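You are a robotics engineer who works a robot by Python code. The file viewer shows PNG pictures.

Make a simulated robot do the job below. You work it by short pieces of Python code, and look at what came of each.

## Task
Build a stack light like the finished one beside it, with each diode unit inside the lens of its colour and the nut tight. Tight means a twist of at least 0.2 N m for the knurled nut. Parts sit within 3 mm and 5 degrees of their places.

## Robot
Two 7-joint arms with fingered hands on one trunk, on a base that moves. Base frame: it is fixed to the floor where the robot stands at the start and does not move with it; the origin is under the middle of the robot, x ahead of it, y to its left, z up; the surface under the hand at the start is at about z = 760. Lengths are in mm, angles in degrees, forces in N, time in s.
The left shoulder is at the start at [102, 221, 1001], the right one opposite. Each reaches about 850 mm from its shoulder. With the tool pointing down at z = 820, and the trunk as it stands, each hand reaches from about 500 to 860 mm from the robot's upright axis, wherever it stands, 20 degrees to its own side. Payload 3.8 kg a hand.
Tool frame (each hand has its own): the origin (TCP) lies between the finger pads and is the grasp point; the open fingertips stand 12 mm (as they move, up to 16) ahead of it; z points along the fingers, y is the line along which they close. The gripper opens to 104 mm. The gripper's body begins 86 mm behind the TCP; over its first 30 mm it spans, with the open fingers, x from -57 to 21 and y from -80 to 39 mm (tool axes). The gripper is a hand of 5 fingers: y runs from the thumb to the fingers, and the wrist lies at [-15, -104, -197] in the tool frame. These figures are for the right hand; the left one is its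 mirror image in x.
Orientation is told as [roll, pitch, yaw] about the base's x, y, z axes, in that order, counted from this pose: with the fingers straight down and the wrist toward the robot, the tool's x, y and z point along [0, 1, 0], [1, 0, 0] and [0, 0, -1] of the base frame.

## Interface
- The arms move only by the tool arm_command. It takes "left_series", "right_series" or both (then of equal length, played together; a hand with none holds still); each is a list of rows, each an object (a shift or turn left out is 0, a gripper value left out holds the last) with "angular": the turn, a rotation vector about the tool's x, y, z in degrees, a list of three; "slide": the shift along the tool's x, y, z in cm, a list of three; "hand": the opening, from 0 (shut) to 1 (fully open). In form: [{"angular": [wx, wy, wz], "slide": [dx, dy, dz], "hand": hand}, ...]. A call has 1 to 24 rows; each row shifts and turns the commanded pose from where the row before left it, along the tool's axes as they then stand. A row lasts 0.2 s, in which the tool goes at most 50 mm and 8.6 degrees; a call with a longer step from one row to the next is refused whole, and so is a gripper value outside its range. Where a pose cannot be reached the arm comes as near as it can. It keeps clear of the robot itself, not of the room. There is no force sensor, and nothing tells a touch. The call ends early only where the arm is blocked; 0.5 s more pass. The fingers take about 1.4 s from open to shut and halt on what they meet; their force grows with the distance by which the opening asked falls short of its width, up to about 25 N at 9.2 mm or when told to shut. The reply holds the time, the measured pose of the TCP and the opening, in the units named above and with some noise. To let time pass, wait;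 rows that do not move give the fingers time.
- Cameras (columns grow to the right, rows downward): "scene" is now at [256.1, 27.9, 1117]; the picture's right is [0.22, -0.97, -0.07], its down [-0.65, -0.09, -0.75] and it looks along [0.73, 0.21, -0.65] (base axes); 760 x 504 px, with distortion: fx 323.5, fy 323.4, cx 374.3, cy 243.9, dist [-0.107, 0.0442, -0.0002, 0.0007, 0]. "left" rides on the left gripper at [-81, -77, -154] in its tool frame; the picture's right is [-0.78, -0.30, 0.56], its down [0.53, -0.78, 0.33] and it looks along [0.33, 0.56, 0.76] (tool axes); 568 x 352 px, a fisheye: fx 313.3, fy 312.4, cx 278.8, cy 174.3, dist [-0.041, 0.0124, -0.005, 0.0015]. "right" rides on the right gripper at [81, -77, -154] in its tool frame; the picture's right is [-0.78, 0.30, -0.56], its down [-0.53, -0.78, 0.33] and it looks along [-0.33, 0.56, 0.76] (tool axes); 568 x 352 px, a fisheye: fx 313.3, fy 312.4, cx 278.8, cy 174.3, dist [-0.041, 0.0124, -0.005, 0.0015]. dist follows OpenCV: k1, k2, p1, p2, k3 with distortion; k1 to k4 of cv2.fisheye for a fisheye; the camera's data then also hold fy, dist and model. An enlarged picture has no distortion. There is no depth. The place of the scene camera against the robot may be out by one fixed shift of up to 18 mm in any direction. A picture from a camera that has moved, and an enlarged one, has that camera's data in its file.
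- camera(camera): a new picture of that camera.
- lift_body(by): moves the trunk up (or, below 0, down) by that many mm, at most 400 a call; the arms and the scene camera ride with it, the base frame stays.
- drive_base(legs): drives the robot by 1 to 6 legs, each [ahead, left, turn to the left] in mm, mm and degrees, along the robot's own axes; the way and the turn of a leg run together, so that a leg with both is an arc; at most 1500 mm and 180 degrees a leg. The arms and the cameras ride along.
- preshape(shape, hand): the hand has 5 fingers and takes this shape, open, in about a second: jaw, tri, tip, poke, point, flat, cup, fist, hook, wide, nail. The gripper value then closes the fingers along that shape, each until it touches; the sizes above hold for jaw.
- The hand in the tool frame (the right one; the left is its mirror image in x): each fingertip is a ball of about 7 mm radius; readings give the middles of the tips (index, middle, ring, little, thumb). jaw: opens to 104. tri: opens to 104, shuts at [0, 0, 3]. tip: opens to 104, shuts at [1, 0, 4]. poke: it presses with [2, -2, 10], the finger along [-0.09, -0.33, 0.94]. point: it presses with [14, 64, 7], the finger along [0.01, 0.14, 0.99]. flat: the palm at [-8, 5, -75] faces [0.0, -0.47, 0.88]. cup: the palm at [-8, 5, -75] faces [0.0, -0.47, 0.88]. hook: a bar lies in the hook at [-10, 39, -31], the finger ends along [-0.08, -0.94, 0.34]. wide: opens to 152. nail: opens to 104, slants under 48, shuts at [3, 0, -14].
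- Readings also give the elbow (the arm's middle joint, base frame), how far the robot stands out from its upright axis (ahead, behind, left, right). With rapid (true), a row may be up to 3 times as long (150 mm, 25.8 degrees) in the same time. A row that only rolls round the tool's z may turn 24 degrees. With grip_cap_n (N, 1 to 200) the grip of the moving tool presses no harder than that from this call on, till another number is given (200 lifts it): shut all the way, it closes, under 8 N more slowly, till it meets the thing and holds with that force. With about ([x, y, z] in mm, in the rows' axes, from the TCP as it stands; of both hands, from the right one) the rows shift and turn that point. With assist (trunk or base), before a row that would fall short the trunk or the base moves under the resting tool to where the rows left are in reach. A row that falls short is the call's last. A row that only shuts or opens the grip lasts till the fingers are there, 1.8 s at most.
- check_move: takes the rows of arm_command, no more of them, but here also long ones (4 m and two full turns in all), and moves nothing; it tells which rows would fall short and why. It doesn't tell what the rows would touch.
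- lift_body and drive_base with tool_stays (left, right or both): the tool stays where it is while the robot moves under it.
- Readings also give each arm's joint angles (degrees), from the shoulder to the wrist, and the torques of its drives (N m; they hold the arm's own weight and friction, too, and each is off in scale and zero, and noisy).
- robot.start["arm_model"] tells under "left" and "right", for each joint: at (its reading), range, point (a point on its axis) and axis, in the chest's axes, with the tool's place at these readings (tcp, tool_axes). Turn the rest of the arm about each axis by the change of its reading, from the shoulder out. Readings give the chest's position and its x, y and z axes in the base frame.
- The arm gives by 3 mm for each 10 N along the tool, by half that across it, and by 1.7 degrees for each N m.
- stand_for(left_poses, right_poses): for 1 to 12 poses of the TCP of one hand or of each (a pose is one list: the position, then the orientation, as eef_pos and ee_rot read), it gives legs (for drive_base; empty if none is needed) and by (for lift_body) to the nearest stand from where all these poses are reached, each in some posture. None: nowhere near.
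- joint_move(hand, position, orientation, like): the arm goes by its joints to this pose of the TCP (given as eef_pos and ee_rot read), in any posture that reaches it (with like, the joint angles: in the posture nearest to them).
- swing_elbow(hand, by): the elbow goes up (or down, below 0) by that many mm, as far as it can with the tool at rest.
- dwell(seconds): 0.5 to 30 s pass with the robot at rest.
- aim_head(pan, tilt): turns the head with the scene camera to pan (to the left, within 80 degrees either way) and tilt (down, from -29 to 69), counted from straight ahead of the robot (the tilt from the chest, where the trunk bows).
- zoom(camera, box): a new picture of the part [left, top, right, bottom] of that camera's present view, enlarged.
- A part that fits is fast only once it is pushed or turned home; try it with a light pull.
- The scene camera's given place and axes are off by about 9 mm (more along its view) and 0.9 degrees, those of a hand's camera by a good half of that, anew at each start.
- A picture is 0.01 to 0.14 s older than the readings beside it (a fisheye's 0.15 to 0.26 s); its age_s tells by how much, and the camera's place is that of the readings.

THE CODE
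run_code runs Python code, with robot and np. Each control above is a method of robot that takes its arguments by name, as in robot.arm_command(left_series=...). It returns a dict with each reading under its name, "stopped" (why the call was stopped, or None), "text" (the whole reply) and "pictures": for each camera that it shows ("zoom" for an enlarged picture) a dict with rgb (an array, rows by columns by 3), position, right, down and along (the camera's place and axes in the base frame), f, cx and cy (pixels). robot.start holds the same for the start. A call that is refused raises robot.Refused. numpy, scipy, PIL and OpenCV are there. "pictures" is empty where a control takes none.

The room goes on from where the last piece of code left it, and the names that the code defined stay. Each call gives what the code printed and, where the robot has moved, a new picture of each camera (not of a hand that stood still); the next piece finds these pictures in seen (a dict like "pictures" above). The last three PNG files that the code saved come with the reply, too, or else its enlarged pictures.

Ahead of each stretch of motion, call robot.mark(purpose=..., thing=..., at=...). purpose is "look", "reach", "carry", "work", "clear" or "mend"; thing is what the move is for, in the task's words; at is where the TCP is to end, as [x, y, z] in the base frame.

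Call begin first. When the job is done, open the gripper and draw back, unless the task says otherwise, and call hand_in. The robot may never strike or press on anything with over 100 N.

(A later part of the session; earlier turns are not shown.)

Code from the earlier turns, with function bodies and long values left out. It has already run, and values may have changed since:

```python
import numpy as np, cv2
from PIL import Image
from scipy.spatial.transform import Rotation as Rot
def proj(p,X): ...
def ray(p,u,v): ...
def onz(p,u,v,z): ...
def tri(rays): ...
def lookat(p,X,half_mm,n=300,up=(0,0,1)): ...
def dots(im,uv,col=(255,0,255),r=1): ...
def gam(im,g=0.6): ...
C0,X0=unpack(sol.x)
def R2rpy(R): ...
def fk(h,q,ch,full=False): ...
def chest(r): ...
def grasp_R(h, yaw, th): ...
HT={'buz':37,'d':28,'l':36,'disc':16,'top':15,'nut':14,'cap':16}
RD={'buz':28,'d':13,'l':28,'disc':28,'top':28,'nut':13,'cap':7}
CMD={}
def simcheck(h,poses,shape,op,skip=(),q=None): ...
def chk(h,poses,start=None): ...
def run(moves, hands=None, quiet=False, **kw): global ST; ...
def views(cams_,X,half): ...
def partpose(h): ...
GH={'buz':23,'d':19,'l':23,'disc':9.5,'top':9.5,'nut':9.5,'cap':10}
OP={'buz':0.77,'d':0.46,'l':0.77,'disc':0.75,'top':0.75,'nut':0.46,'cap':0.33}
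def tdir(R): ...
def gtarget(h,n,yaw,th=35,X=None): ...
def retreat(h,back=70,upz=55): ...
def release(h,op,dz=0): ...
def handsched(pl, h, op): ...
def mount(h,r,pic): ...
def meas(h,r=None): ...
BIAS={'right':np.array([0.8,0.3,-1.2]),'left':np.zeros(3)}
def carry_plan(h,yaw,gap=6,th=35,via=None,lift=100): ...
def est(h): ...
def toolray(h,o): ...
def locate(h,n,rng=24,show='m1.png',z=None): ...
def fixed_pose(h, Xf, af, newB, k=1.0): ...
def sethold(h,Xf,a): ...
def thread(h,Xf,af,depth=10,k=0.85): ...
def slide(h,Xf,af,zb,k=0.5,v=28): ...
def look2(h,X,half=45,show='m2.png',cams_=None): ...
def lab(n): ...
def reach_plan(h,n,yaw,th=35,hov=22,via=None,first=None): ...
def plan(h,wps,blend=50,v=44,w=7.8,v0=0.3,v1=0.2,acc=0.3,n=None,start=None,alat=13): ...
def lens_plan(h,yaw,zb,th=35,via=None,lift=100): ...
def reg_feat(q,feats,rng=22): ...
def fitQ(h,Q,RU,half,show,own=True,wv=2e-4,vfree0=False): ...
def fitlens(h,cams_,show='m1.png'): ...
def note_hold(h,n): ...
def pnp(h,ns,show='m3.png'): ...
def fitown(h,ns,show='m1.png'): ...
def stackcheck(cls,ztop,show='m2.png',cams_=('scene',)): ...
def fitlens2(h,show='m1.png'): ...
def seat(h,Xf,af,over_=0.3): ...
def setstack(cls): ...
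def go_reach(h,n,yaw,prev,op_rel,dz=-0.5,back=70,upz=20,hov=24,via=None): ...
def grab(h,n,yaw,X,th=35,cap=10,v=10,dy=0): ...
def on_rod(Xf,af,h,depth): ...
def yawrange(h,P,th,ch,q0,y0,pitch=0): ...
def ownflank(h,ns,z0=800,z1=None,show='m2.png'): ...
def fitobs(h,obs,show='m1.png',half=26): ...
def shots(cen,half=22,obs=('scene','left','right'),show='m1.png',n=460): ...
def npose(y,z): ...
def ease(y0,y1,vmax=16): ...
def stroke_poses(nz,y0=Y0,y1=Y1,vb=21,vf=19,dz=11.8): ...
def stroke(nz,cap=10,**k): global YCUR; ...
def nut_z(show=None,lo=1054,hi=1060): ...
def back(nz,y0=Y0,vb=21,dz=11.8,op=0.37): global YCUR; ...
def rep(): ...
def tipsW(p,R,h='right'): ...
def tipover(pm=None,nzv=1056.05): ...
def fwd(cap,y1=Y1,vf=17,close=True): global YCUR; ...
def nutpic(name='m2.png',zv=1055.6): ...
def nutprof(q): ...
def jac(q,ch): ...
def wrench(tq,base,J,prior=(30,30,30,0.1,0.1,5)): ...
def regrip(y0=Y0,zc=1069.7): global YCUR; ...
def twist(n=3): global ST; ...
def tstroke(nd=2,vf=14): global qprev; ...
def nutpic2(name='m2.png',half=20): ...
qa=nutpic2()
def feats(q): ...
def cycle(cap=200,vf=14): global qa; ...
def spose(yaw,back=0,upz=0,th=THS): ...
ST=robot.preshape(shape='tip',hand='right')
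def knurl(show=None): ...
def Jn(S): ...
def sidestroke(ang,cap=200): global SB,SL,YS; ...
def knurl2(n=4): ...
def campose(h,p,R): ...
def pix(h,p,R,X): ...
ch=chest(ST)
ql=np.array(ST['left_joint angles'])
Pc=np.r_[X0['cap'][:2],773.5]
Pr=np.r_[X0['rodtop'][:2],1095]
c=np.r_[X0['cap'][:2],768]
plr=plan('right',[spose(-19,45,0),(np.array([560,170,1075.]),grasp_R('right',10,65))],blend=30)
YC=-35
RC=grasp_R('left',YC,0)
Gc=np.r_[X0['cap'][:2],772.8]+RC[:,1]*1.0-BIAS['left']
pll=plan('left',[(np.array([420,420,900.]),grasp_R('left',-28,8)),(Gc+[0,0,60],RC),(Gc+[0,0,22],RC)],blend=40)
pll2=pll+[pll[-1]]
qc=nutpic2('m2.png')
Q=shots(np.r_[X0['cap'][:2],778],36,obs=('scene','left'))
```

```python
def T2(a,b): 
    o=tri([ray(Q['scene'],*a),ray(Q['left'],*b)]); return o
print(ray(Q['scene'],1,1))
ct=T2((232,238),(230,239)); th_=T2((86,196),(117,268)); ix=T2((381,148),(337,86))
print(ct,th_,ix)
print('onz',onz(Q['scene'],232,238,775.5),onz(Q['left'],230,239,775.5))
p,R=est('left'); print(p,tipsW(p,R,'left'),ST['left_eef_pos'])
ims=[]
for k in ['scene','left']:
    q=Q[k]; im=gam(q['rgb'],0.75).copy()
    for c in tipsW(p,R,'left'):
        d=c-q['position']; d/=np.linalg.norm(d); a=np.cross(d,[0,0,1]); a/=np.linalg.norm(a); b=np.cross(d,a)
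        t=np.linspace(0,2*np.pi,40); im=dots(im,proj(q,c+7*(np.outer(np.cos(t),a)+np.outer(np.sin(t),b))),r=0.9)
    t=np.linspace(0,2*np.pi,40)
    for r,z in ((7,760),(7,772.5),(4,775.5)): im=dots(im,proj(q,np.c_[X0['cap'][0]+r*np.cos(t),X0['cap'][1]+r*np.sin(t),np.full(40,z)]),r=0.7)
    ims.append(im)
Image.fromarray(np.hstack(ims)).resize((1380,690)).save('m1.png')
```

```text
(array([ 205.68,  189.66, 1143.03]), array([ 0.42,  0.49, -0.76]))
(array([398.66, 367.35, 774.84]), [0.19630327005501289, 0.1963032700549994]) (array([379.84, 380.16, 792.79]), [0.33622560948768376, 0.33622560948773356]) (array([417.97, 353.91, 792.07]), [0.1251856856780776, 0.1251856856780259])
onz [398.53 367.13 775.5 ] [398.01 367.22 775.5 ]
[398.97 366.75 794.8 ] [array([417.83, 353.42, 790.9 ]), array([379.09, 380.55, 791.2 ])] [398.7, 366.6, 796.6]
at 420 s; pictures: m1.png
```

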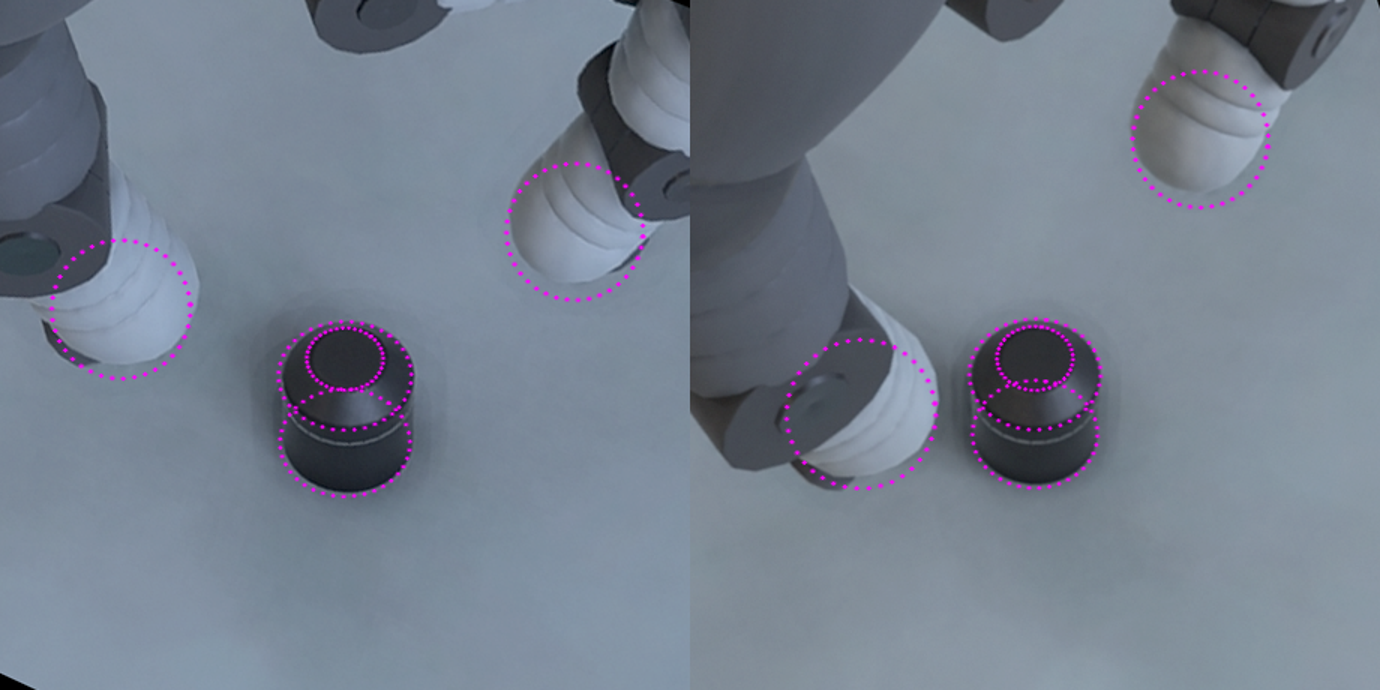

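```python
p0,R=CMD['left']; G=p0+np.array([-0.2,0.1,-23.5])
robot.mark(purpose='reach',thing='rod cap',at=[round(float(v),1) for v in G])
P=[(p0+(G-p0)*s,R) for s in (0.22,0.55,0.83,0.97,1.0)]+[(G,R)]
run({'left':P},{'left':[0.29,0.27,0.25,0.25,0.25,0.0]},grip_cap_n=7)
print(ST['left_fingertips'],ST['left_opening'])
Q=shots(np.r_[X0['cap'][:2],770],26,obs=('scene','left'))
```

```text
left t 423.1 pos [400.02 365.64 771.58] err [1.2 0.2 1.3] rot err [-0.29, 0.0, 0.04] open 10.1 q [ 87.  80. -76. 135.  73. -52.  17.] chest z 1021.6
[[-0.3, 10.6, 4.1], [8.7, -2.6, -52.2], [25.0, -6.5, -59.6], [35.8, -7.7, -66.1], [-0.1, -13.6, 3.2]] 10.1
at 423 s; pictures: scene, left, m1.png
```

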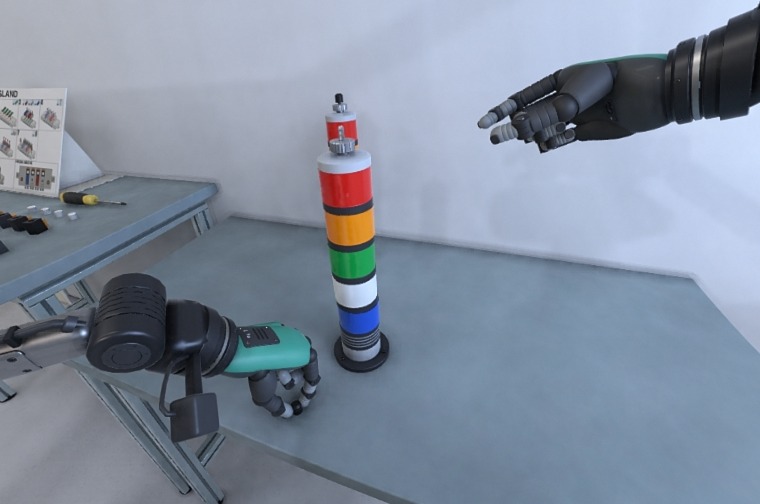

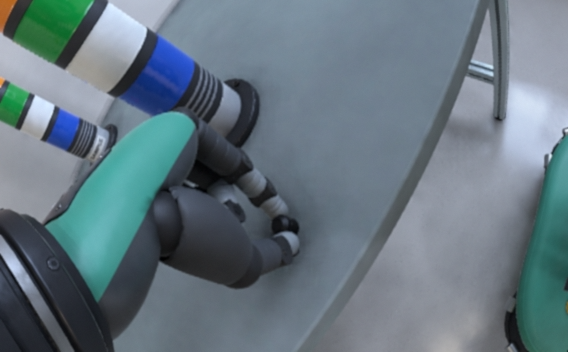

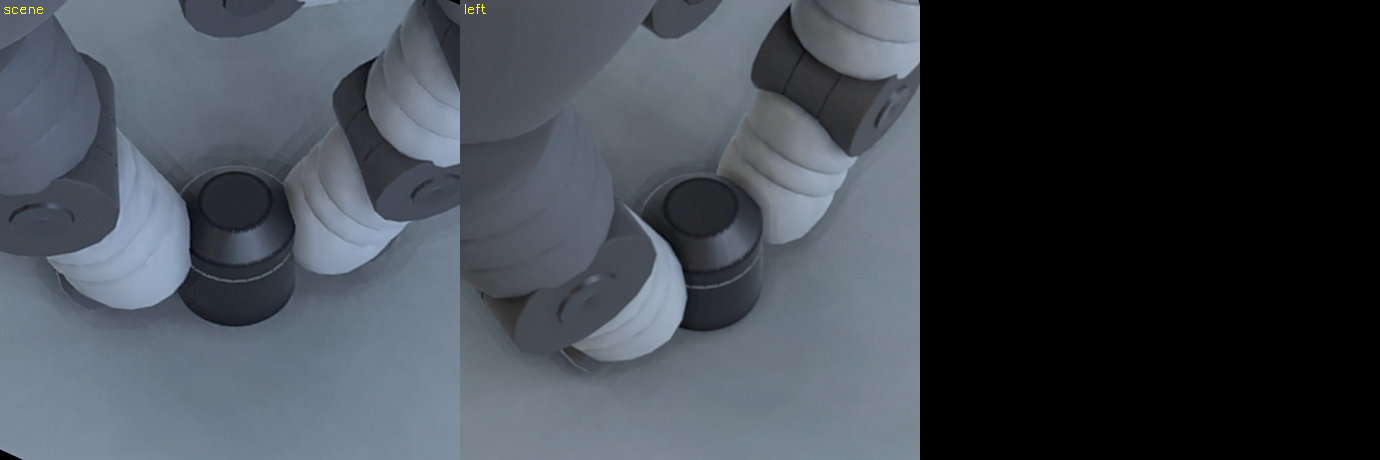

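```python
p0,R=CMD['left']; RTP=X0['rodtop']
HV=np.r_[RTP[:2]+1.5*R[:2,1],RTP[2]+12.3+6.5]-BIAS['left']
pl=plan('left',[(p0+[-2,2,70],R),(np.array([405,363,1040.]),R),(np.array([445,346,1122.]),R),(np.r_[HV[:2],1124],R),(HV,R)],blend=45,v0=0.15)
chk('left',pl); simcheck('left',pl,'tip',12,skip=('cap',))
for p,_ in pl: print(np.round(p,0),round(np.linalg.norm(p[:2]-RTP[:2])))
```

```text
check: every row is in reach
left fingertips at the last pose, as now bent (base frame): [[523.0, 310.0, 1099.0], [518.0, 326.0, 1155.0], [524.0, 342.0, 1163.0], [531.0, 351.0, 1169.0], [504.0, 325.0, 1100.0]]
left 15 rows; joint margin (8, 4, 1) ikerr 0.0 qend [128.  40. -67.  86.  97. -89.  11.] clear [('rod', (6, 14)), ('table', (7, 0)), ('stack', (33, 14)), ('flange', (48, 0))]
[399. 366. 779.] 125
[398. 366. 800.] 126
[398. 367. 833.] 127
[398. 367. 874.] 126
[400. 366. 915.] 124
[402. 365. 957.] 122
[403. 364. 999.] 120
[ 410.  361. 1040.] 113
[ 423.  355. 1077.] 99
[ 440.  348. 1104.] 80
[ 461.  339. 1119.] 58
[ 486.  328. 1123.] 31
[ 505.  320. 1119.] 9
[ 515.  316. 1109.] 2
[ 516.  315. 1101.] 3
at 423 s; pictures: scene
```

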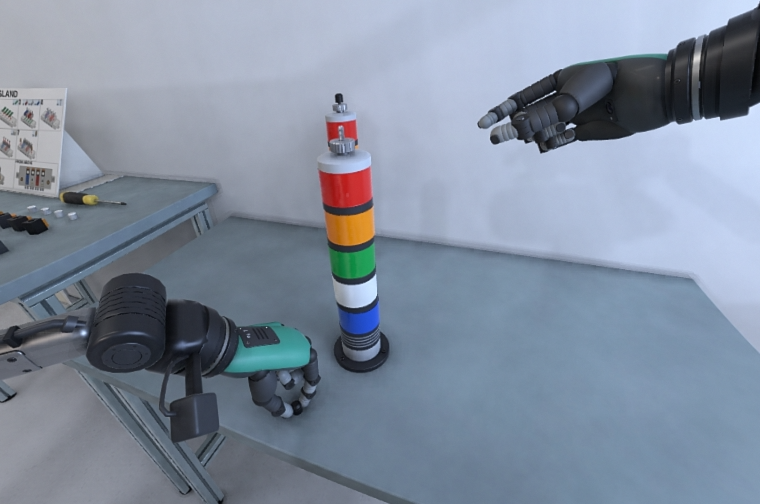

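```python
robot.mark(purpose='carry',thing='rod cap',at=[515.6,316.8,1086.5])
run({'left':pl+[pl[-1]]},{'left':0.0})
print(ST['left_fingertips'],ST['left_opening'],ST['left_joint torques']); SFREE=dict(ST)
Q=shots(np.r_[RTP[:2],1088],22,n=600)
```

```text
left t 426.6 pos [ 516.26  315.98 1102.86] err [0.7 0.6 1.6] rot err [-0.24, 0.13, 0.09] open 10.0 q [126.  39. -64.  85.  96. -91.  11.] chest z 1021.3
[[-0.3, 10.6, 4.1], [7.5, -1.6, -57.8], [25.3, -3.9, -65.1], [36.1, -5.1, -70.8], [-0.7, -12.3, 3.1]] 10.0 [13.69, -0.45, 6.34, -0.42, -0.06, 0.95, 0.07]
at 427 s; pictures: scene, left, m1.png
```

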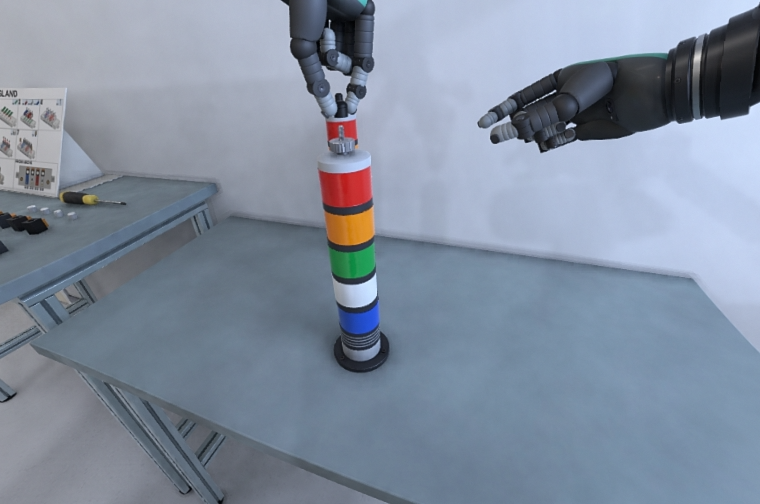

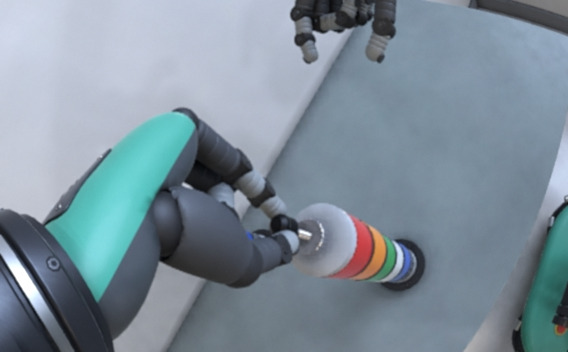

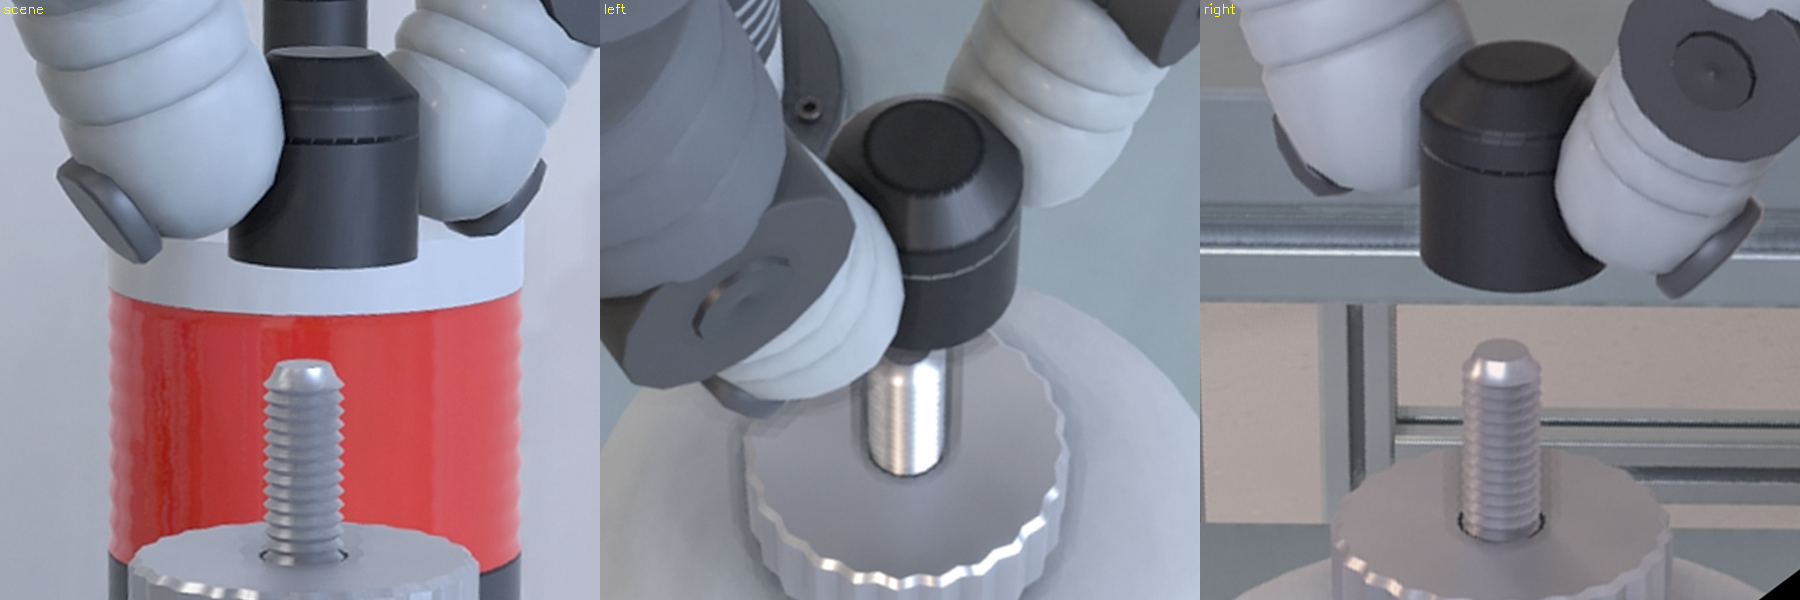

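```python
def nudge(h,d,n=3,still=1,hand=0.0,**k):
    p0,R=CMD[h]; d=np.array(d,float); t=np.linspace(0,1,n+1)[1:]
    P=[(p0+d*np.array([min(1,1.5*s),min(1,1.5*s),s]),R) for s in t]; P+= [P[-1]]*still
    run({h:P},{h:hand},**k)
nudge('left',[-1.03,1.12,-6.5],n=2)
print(ST['left_joint torques']); SFREE=dict(ST)
Q=shots(np.r_[RTP[:2],1085],16,n=600)
```

```text
left t 427.4 pos [ 514.87  317.27 1097.55] err [0.3 0.7 2.8] rot err [-0.32, 0.12, 0.14] open 10.0 q [126.  40. -64.  86.  96. -91.  11.] chest z 1021.3
[13.6, -1.27, 6.3, -0.37, -0.14, 0.95, 0.08]
at 427 s; pictures: scene, left, m1.png
```

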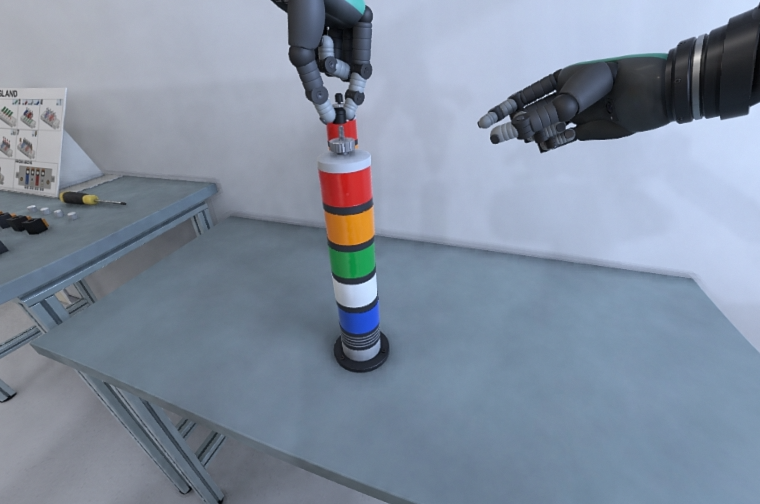

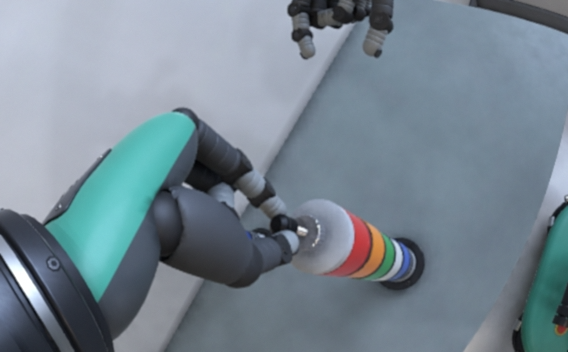

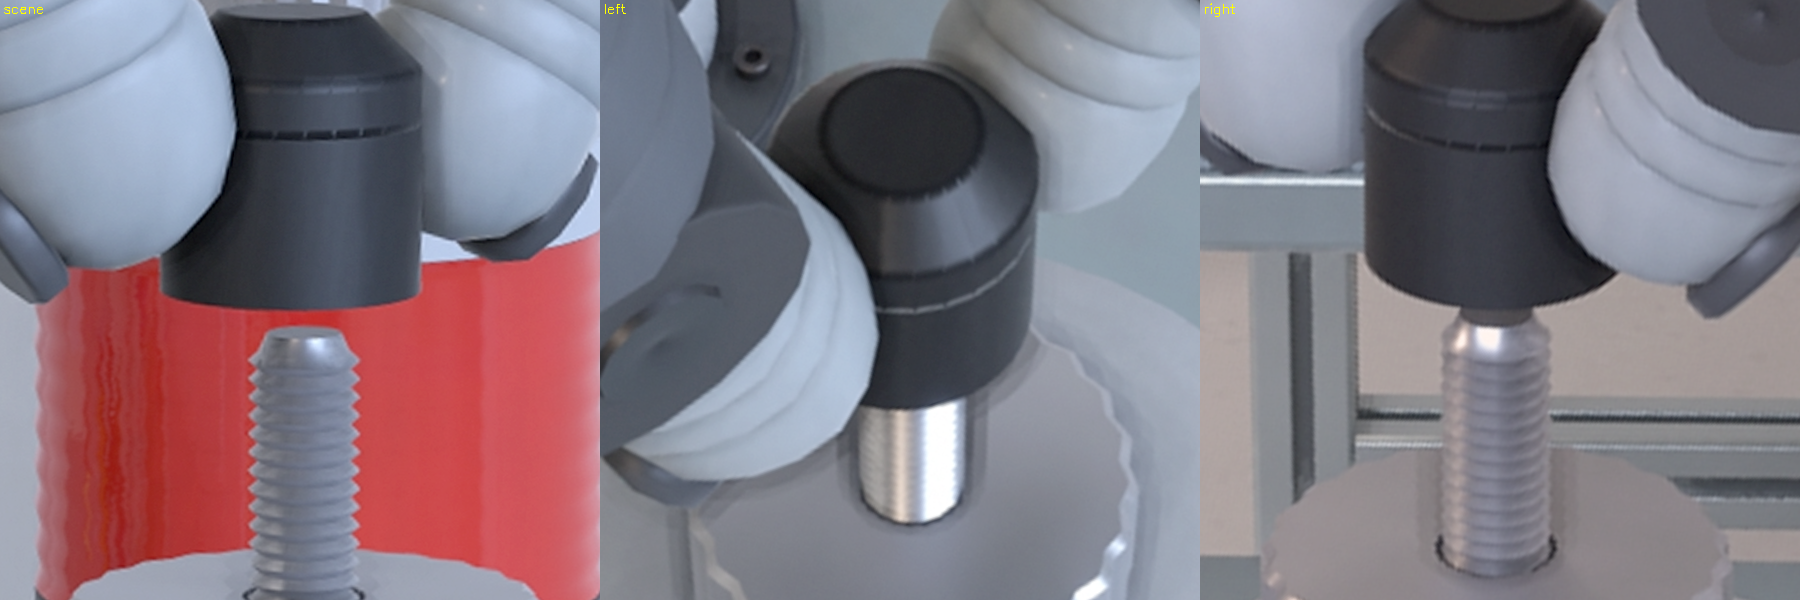

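```python
nudge('left',[0.0,-0.55,-6.2],n=4)
def lwrench(S,S0):
    q=np.array(S['left_joint angles']); ch=chest(S); p0,R0=fk('left',q,ch)[:2]; J=np.zeros((6,7))
    for i in range(7):
        d=q.copy(); d[i]+=0.01; p,R=fk('left',d,ch)[:2]
        J[:3,i]=(p-p0)/1000/np.radians(0.01); J[3:,i]=Rot.from_matrix(R@R0.T).as_rotvec()/np.radians(0.01)
    return wrench(S['left_joint torques'],np.array(S0['left_joint torques']),J,prior=(30,30,30,0.1,0.1,0.1))
print(lwrench(ST,SFREE),ST['left_fingertips'][0],ST['left_fingertips'][4])
Q=shots(np.r_[RTP[:2],1082],16,n=600)
```

```text
left t 428.4 pos [ 514.36  316.94 1089.44] err [-0.2  0.9  0.9] rot err [-0.25, 0.14, 0.02] open 10.0 q [125.  40. -64.  88.  95. -90.  11.] chest z 1021.3
[-0.36  0.88  0.31 -0.1  -0.01 -0.08] [-0.3, 10.6, 4.1] [-0.7, -12.3, 3.1]
at 428 s; pictures: scene, left, m1.png
```

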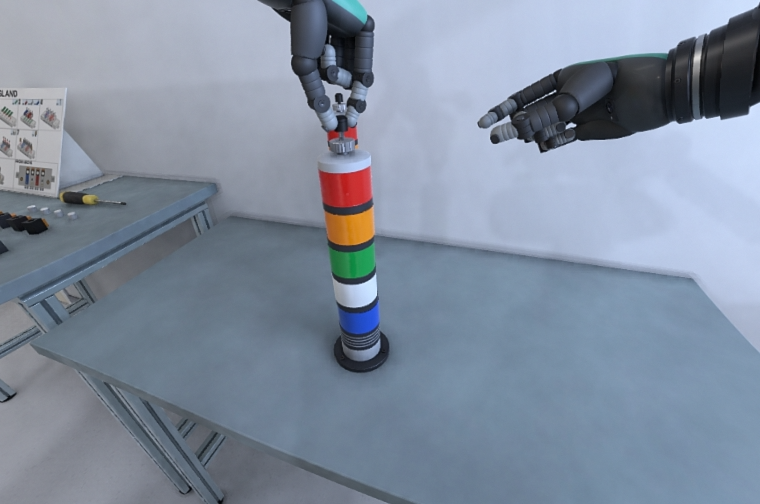

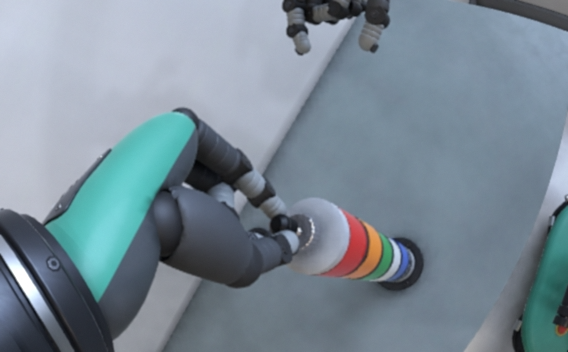

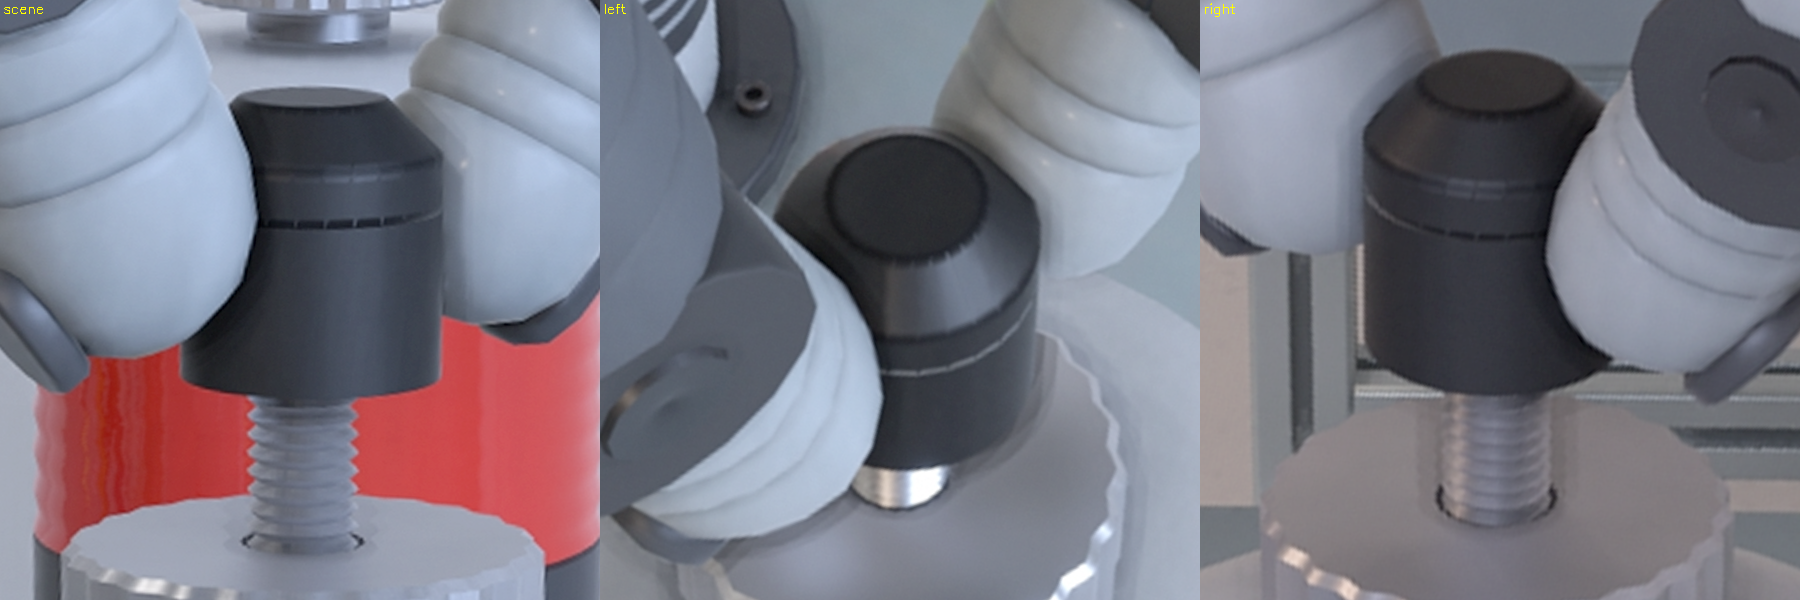

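```python
S0=dict(ST)
robot.mark(purpose='work',thing='rod cap',at=[515.0,316.8,1085.0])
nudge('left',[0.0,0.15,-8.0],n=5,still=0)
S1=dict(ST); print(lwrench(S1,S0),lwrench(S1,SFREE),S1['left_fingertips'][0],S1['left_fingertips'][4])
S2=robot.dwell(seconds=0.8); print(lwrench(S2,S0),lwrench(S2,SFREE),S2['left_eef_pos'],S2['left_fingertips'][0],S2['left_fingertips'][4])
Q=shots(np.r_[RTP[:2],1080],16,n=600)
```

```text
left t 429.9 pos [ 515.14  315.93 1085.39] err [ 0.6 -0.2  4.8] rot err [-0.3, -0.16, 0.09] open 10.1 q [125.  41. -66.  89.  96. -89.  12.] chest z 1019.4
[-1.82 -0.18 -4.63  0.    0.01  0.04] [-2.19  0.71 -4.31 -0.09 -0.   -0.04] [-1.2, 11.5, 3.8] [-0.9, -12.9, 2.1]
[-0.72 -0.2  -4.5   0.06  0.04  0.01] [-1.09  0.68 -4.18 -0.04  0.03 -0.07] [514.8, 317.6, 1084.9] [-1.2, 11.5, 3.8] [-0.4, -12.5, 3.0]
at 431 s; pictures: scene, left, m1.png
```

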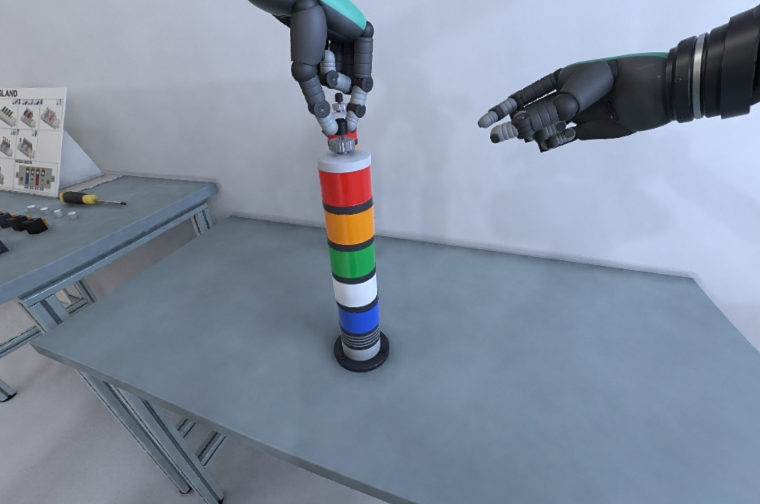

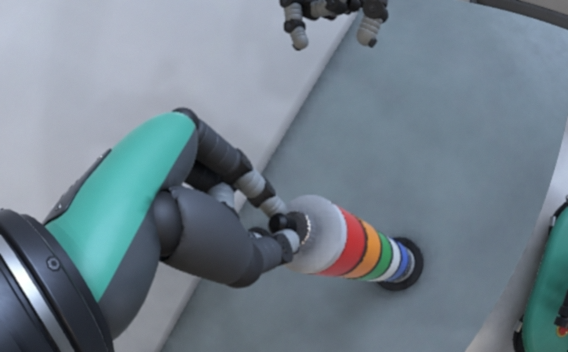

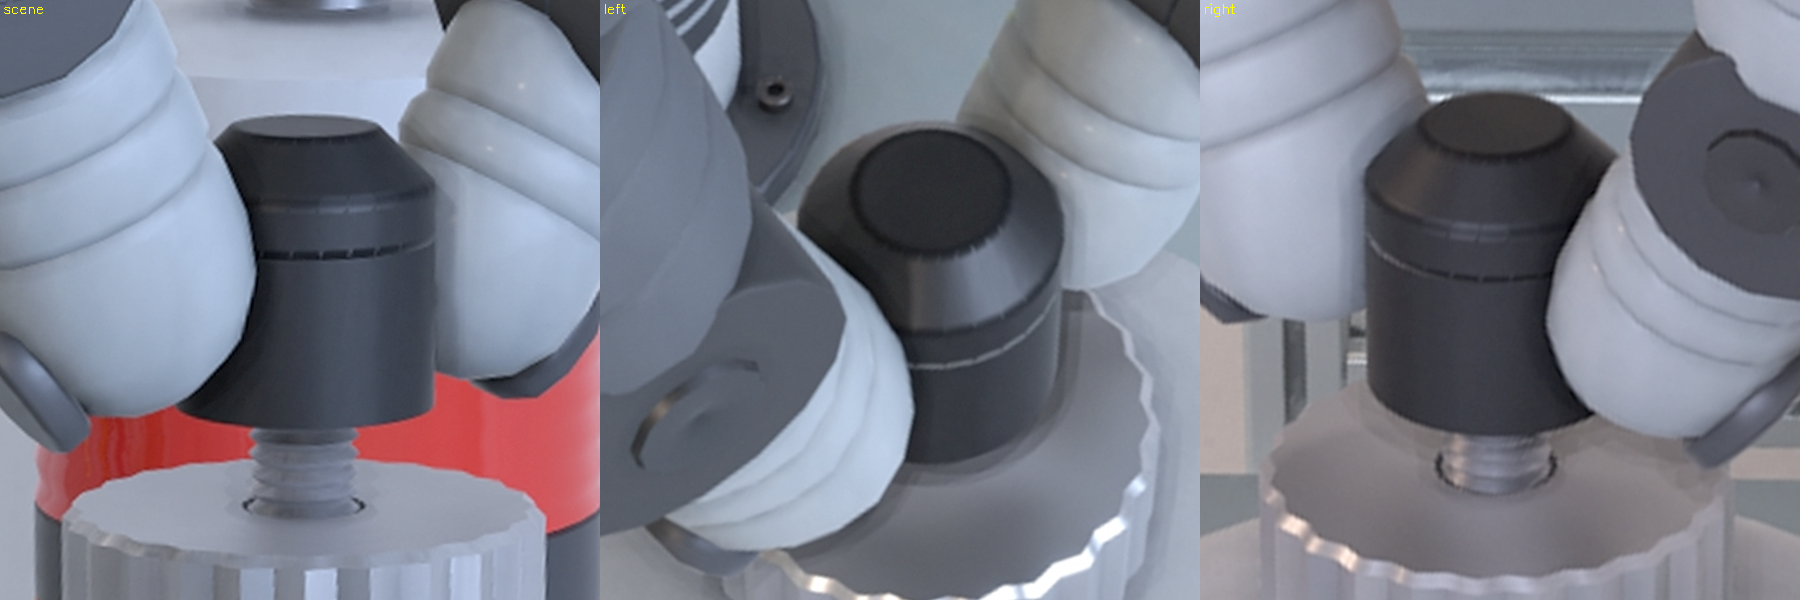

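```python
Qa=Q
S3=robot.dwell(seconds=2.0); print(lwrench(S3,S0),lwrench(S3,SFREE),S3['left_eef_pos'],S3['left_fingertips'][0],S3['left_fingertips'][4],S3['left_opening'])
for S in (SFREE,S0,S1,S2,S3): print(S['left_joint torques'],S['left_joint angles'])
Q=shots(np.r_[RTP[:2],1080],16,n=600)
Image.fromarray(np.hstack([gam(Qa['scene']['rgb'],0.75),gam(Q['scene']['rgb'],0.75)])).save('m1.png')
```

```text
[-0.91 -0.11 -4.25  0.1   0.05  0.02] [-1.28  0.78 -3.94  0.01  0.05 -0.06] [514.8, 317.6, 1085.0] [-1.2, 11.5, 3.8] [-0.4, -12.5, 3.0] 9.4
[13.6, -1.27, 6.3, -0.37, -0.14, 0.95, 0.08] [125.5, 39.6, -63.8, 86.2, 95.7, -90.8, 10.8]
[13.68, -0.4, 6.39, -0.51, -0.08, 0.92, 0.03] [124.6, 40.2, -63.9, 87.6, 95.4, -90.1, 11.3]
[11.34, -0.84, 5.05, 0.23, 0.24, 0.19, 0.05] [125.2, 41.3, -65.6, 88.7, 96.2, -88.6, 11.5]
[11.66, -1.19, 4.7, -0.29, 0.08, 0.28, -0.01] [125.1, 41.2, -65.5, 88.6, 96.2, -88.6, 11.4]
[11.87, -1.41, 4.75, -0.39, 0.06, 0.21, -0.01] [125.1, 41.2, -65.5, 88.6, 96.2, -88.6, 11.4]
at 433 s; pictures: scene, m1.png
```

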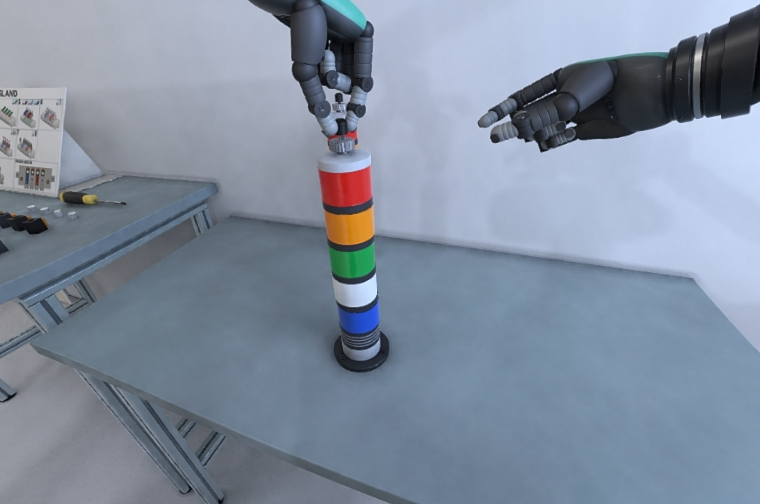

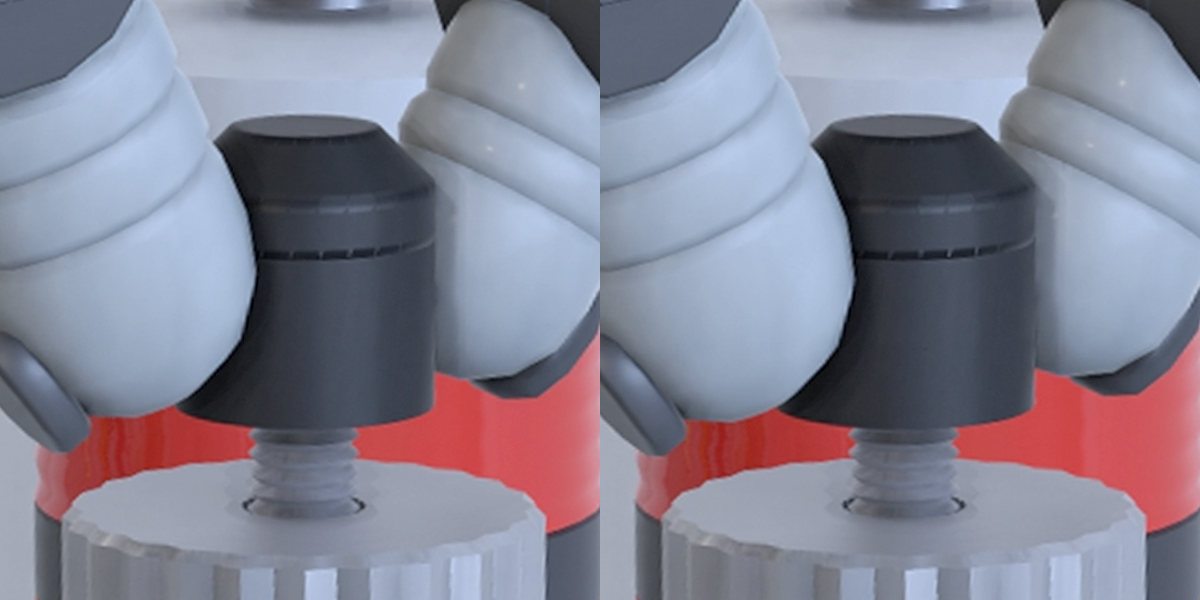

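```python
Qa=Q
p0,R=CMD['left']
robot.mark(purpose='work',thing='rod cap',at=[515.0,316.8,1084.5])
run({'left':[(p0,R)]},{'left':0.0},grip_cap_n=14)
nudge('left',[0,0,-5.0],n=4,still=1)
S4=dict(ST); print(lwrench(S4,S0),lwrench(S4,SFREE),S4['left_fingertips'][0],S4['left_fingertips'][4])
Q=shots(np.r_[RTP[:2],1080],16,n=600)
Image.fromarray(np.hstack([gam(Qa['scene']['rgb'],0.75),gam(Q['scene']['rgb'],0.75),gam(Q['right']['rgb'],0.75)])).save('m1.png')
```

```text
left t 433.3 pos [ 515.22  316.26 1085.11] err [0.6 0.1 4.5] rot err [-0.3, -0.12, 0.11] open 9.3 q [125.  41. -66.  89.  96. -89.  11.] chest z 1019.3
left t 434.4 pos [ 510.93  313.21 1082.96] err [-3.6 -2.9  7.4] rot err [-0.32, -0.15, -0.26] open 7.2 q [125.  42. -66.  90.  96. -88.  12.] chest z 1021.0
[ 8.97  4.53 -6.38  0.13  0.09  0.08] [ 8.6   5.42 -6.06  0.03  0.09 -0.  ] [-6.3, 3.8, 2.8] [3.4, -11.2, 2.3]
at 434 s; pictures: scene, left, m1.png
```

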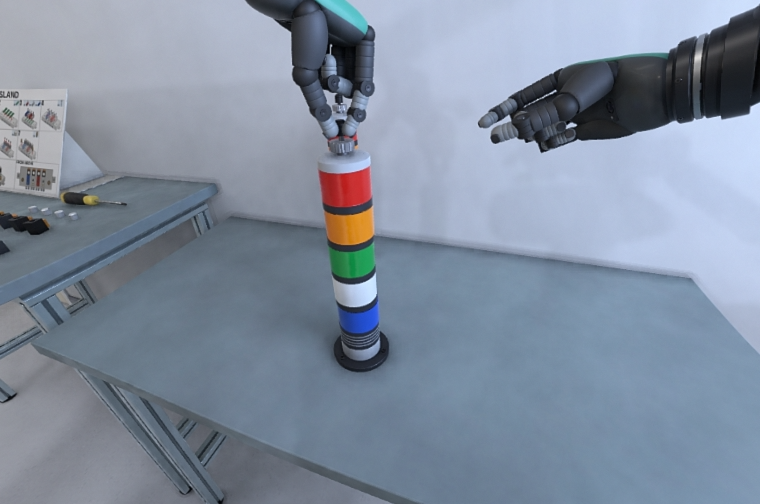

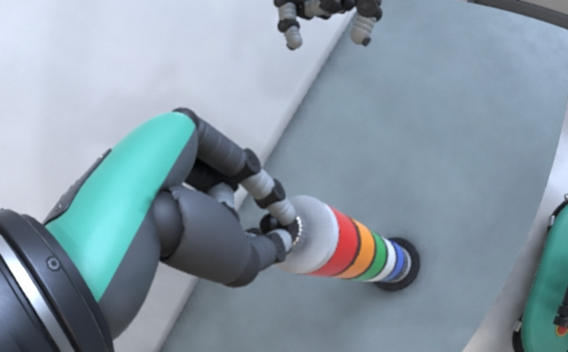

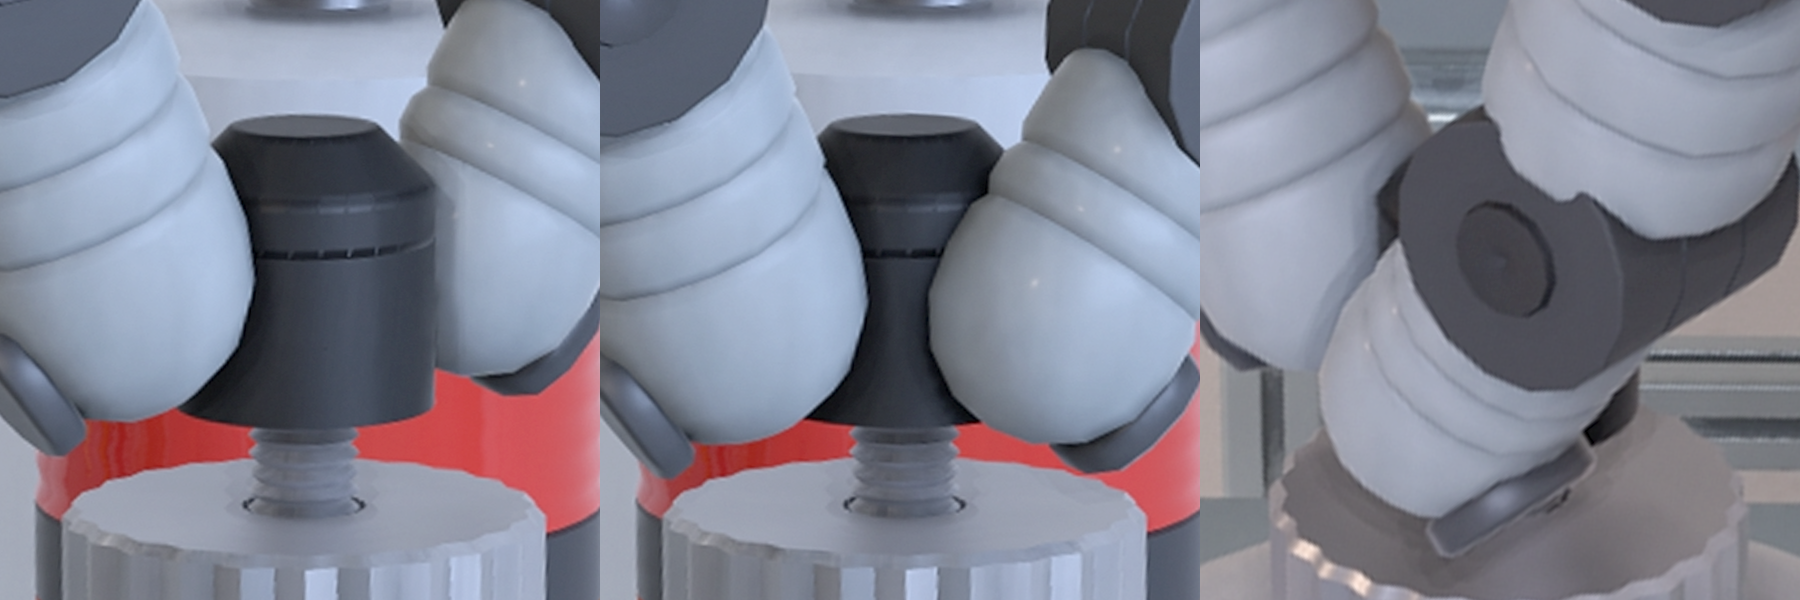

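```python
p0,R=CMD['left']
robot.mark(purpose='clear',thing='rod cap',at=[515.0,316.8,1084.0])
P=[(p0+[0,0,dz],R) for dz in (3,6,7,7)]
run({'left':P},{'left':[0.2,0.36,0.42,0.42]})
print(ST['left_fingertips'][0],ST['left_fingertips'][4])
Q=shots(np.r_[RTP[:2],1076],30,n=600)
```

```text
left t 435.9 pos [ 514.47  316.49 1083.88] err [-0.1  0.3  1.3] rot err [-0.2, 0.13, 0.09] open 42.1 q [125.  41. -65.  89.  96. -89.  11.] chest z 1020.9
[0.4, 29.2, 3.5] [-0.4, -29.9, 2.8]
at 436 s; pictures: scene, left, m1.png
```

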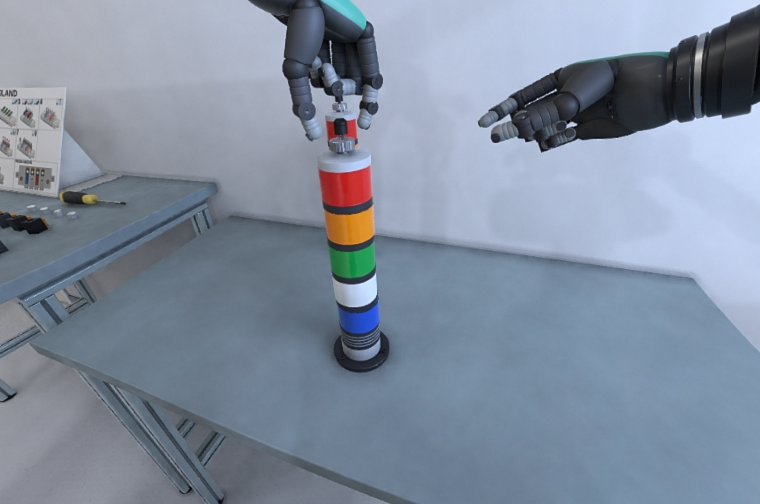

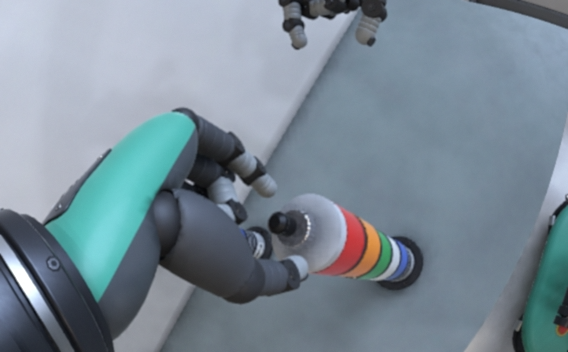

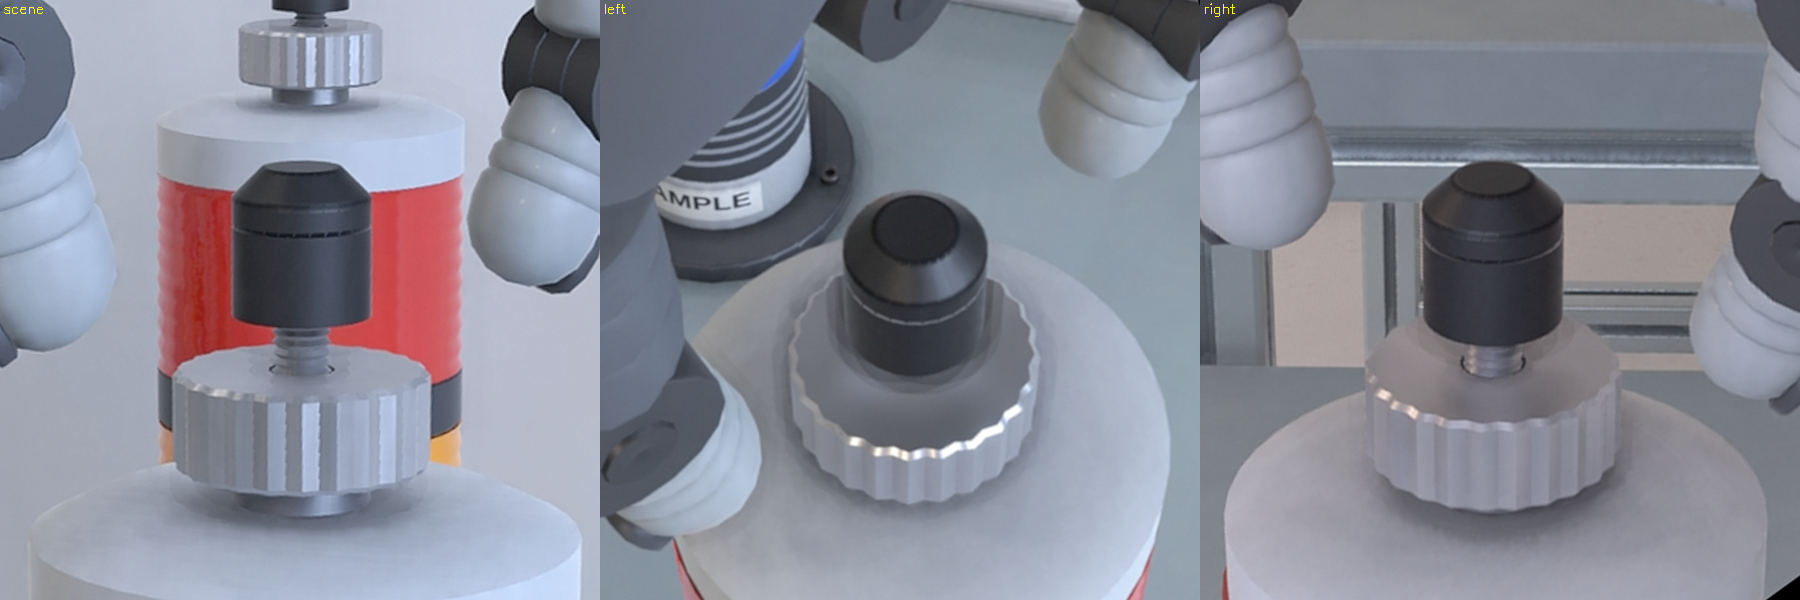

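```python
ims=[];QQ={}
for nm,c in (('mine',np.r_[RTP[:2],1070.]),('samp',np.array([771,422,1070.]))):
    V=views(['scene','right'],c,30)
    for k in V:
        QQ[nm,k]=lookat(V[k],c,24,720); d=c-QQ[nm,k]['position']; print(nm,k,np.linalg.norm(d).round(1),np.degrees(np.arcsin(d[2]/np.linalg.norm(d))).round(2))
Image.fromarray(np.hstack([gam(QQ[n,'scene']['rgb'],0.7) for n in ('mine','samp')])).save('m1.png')
Image.fromarray(np.hstack([gam(QQ[n,'right']['rgb'],0.7) for n in ('mine','samp')])).save('m2.png')
```

```text
mine scene 341.5 -12.2
mine right 301.4 -28.9
samp scene 615.1 -6.74
samp right 477.5 -17.76
at 436 s; pictures: m1.png, m2.png
```

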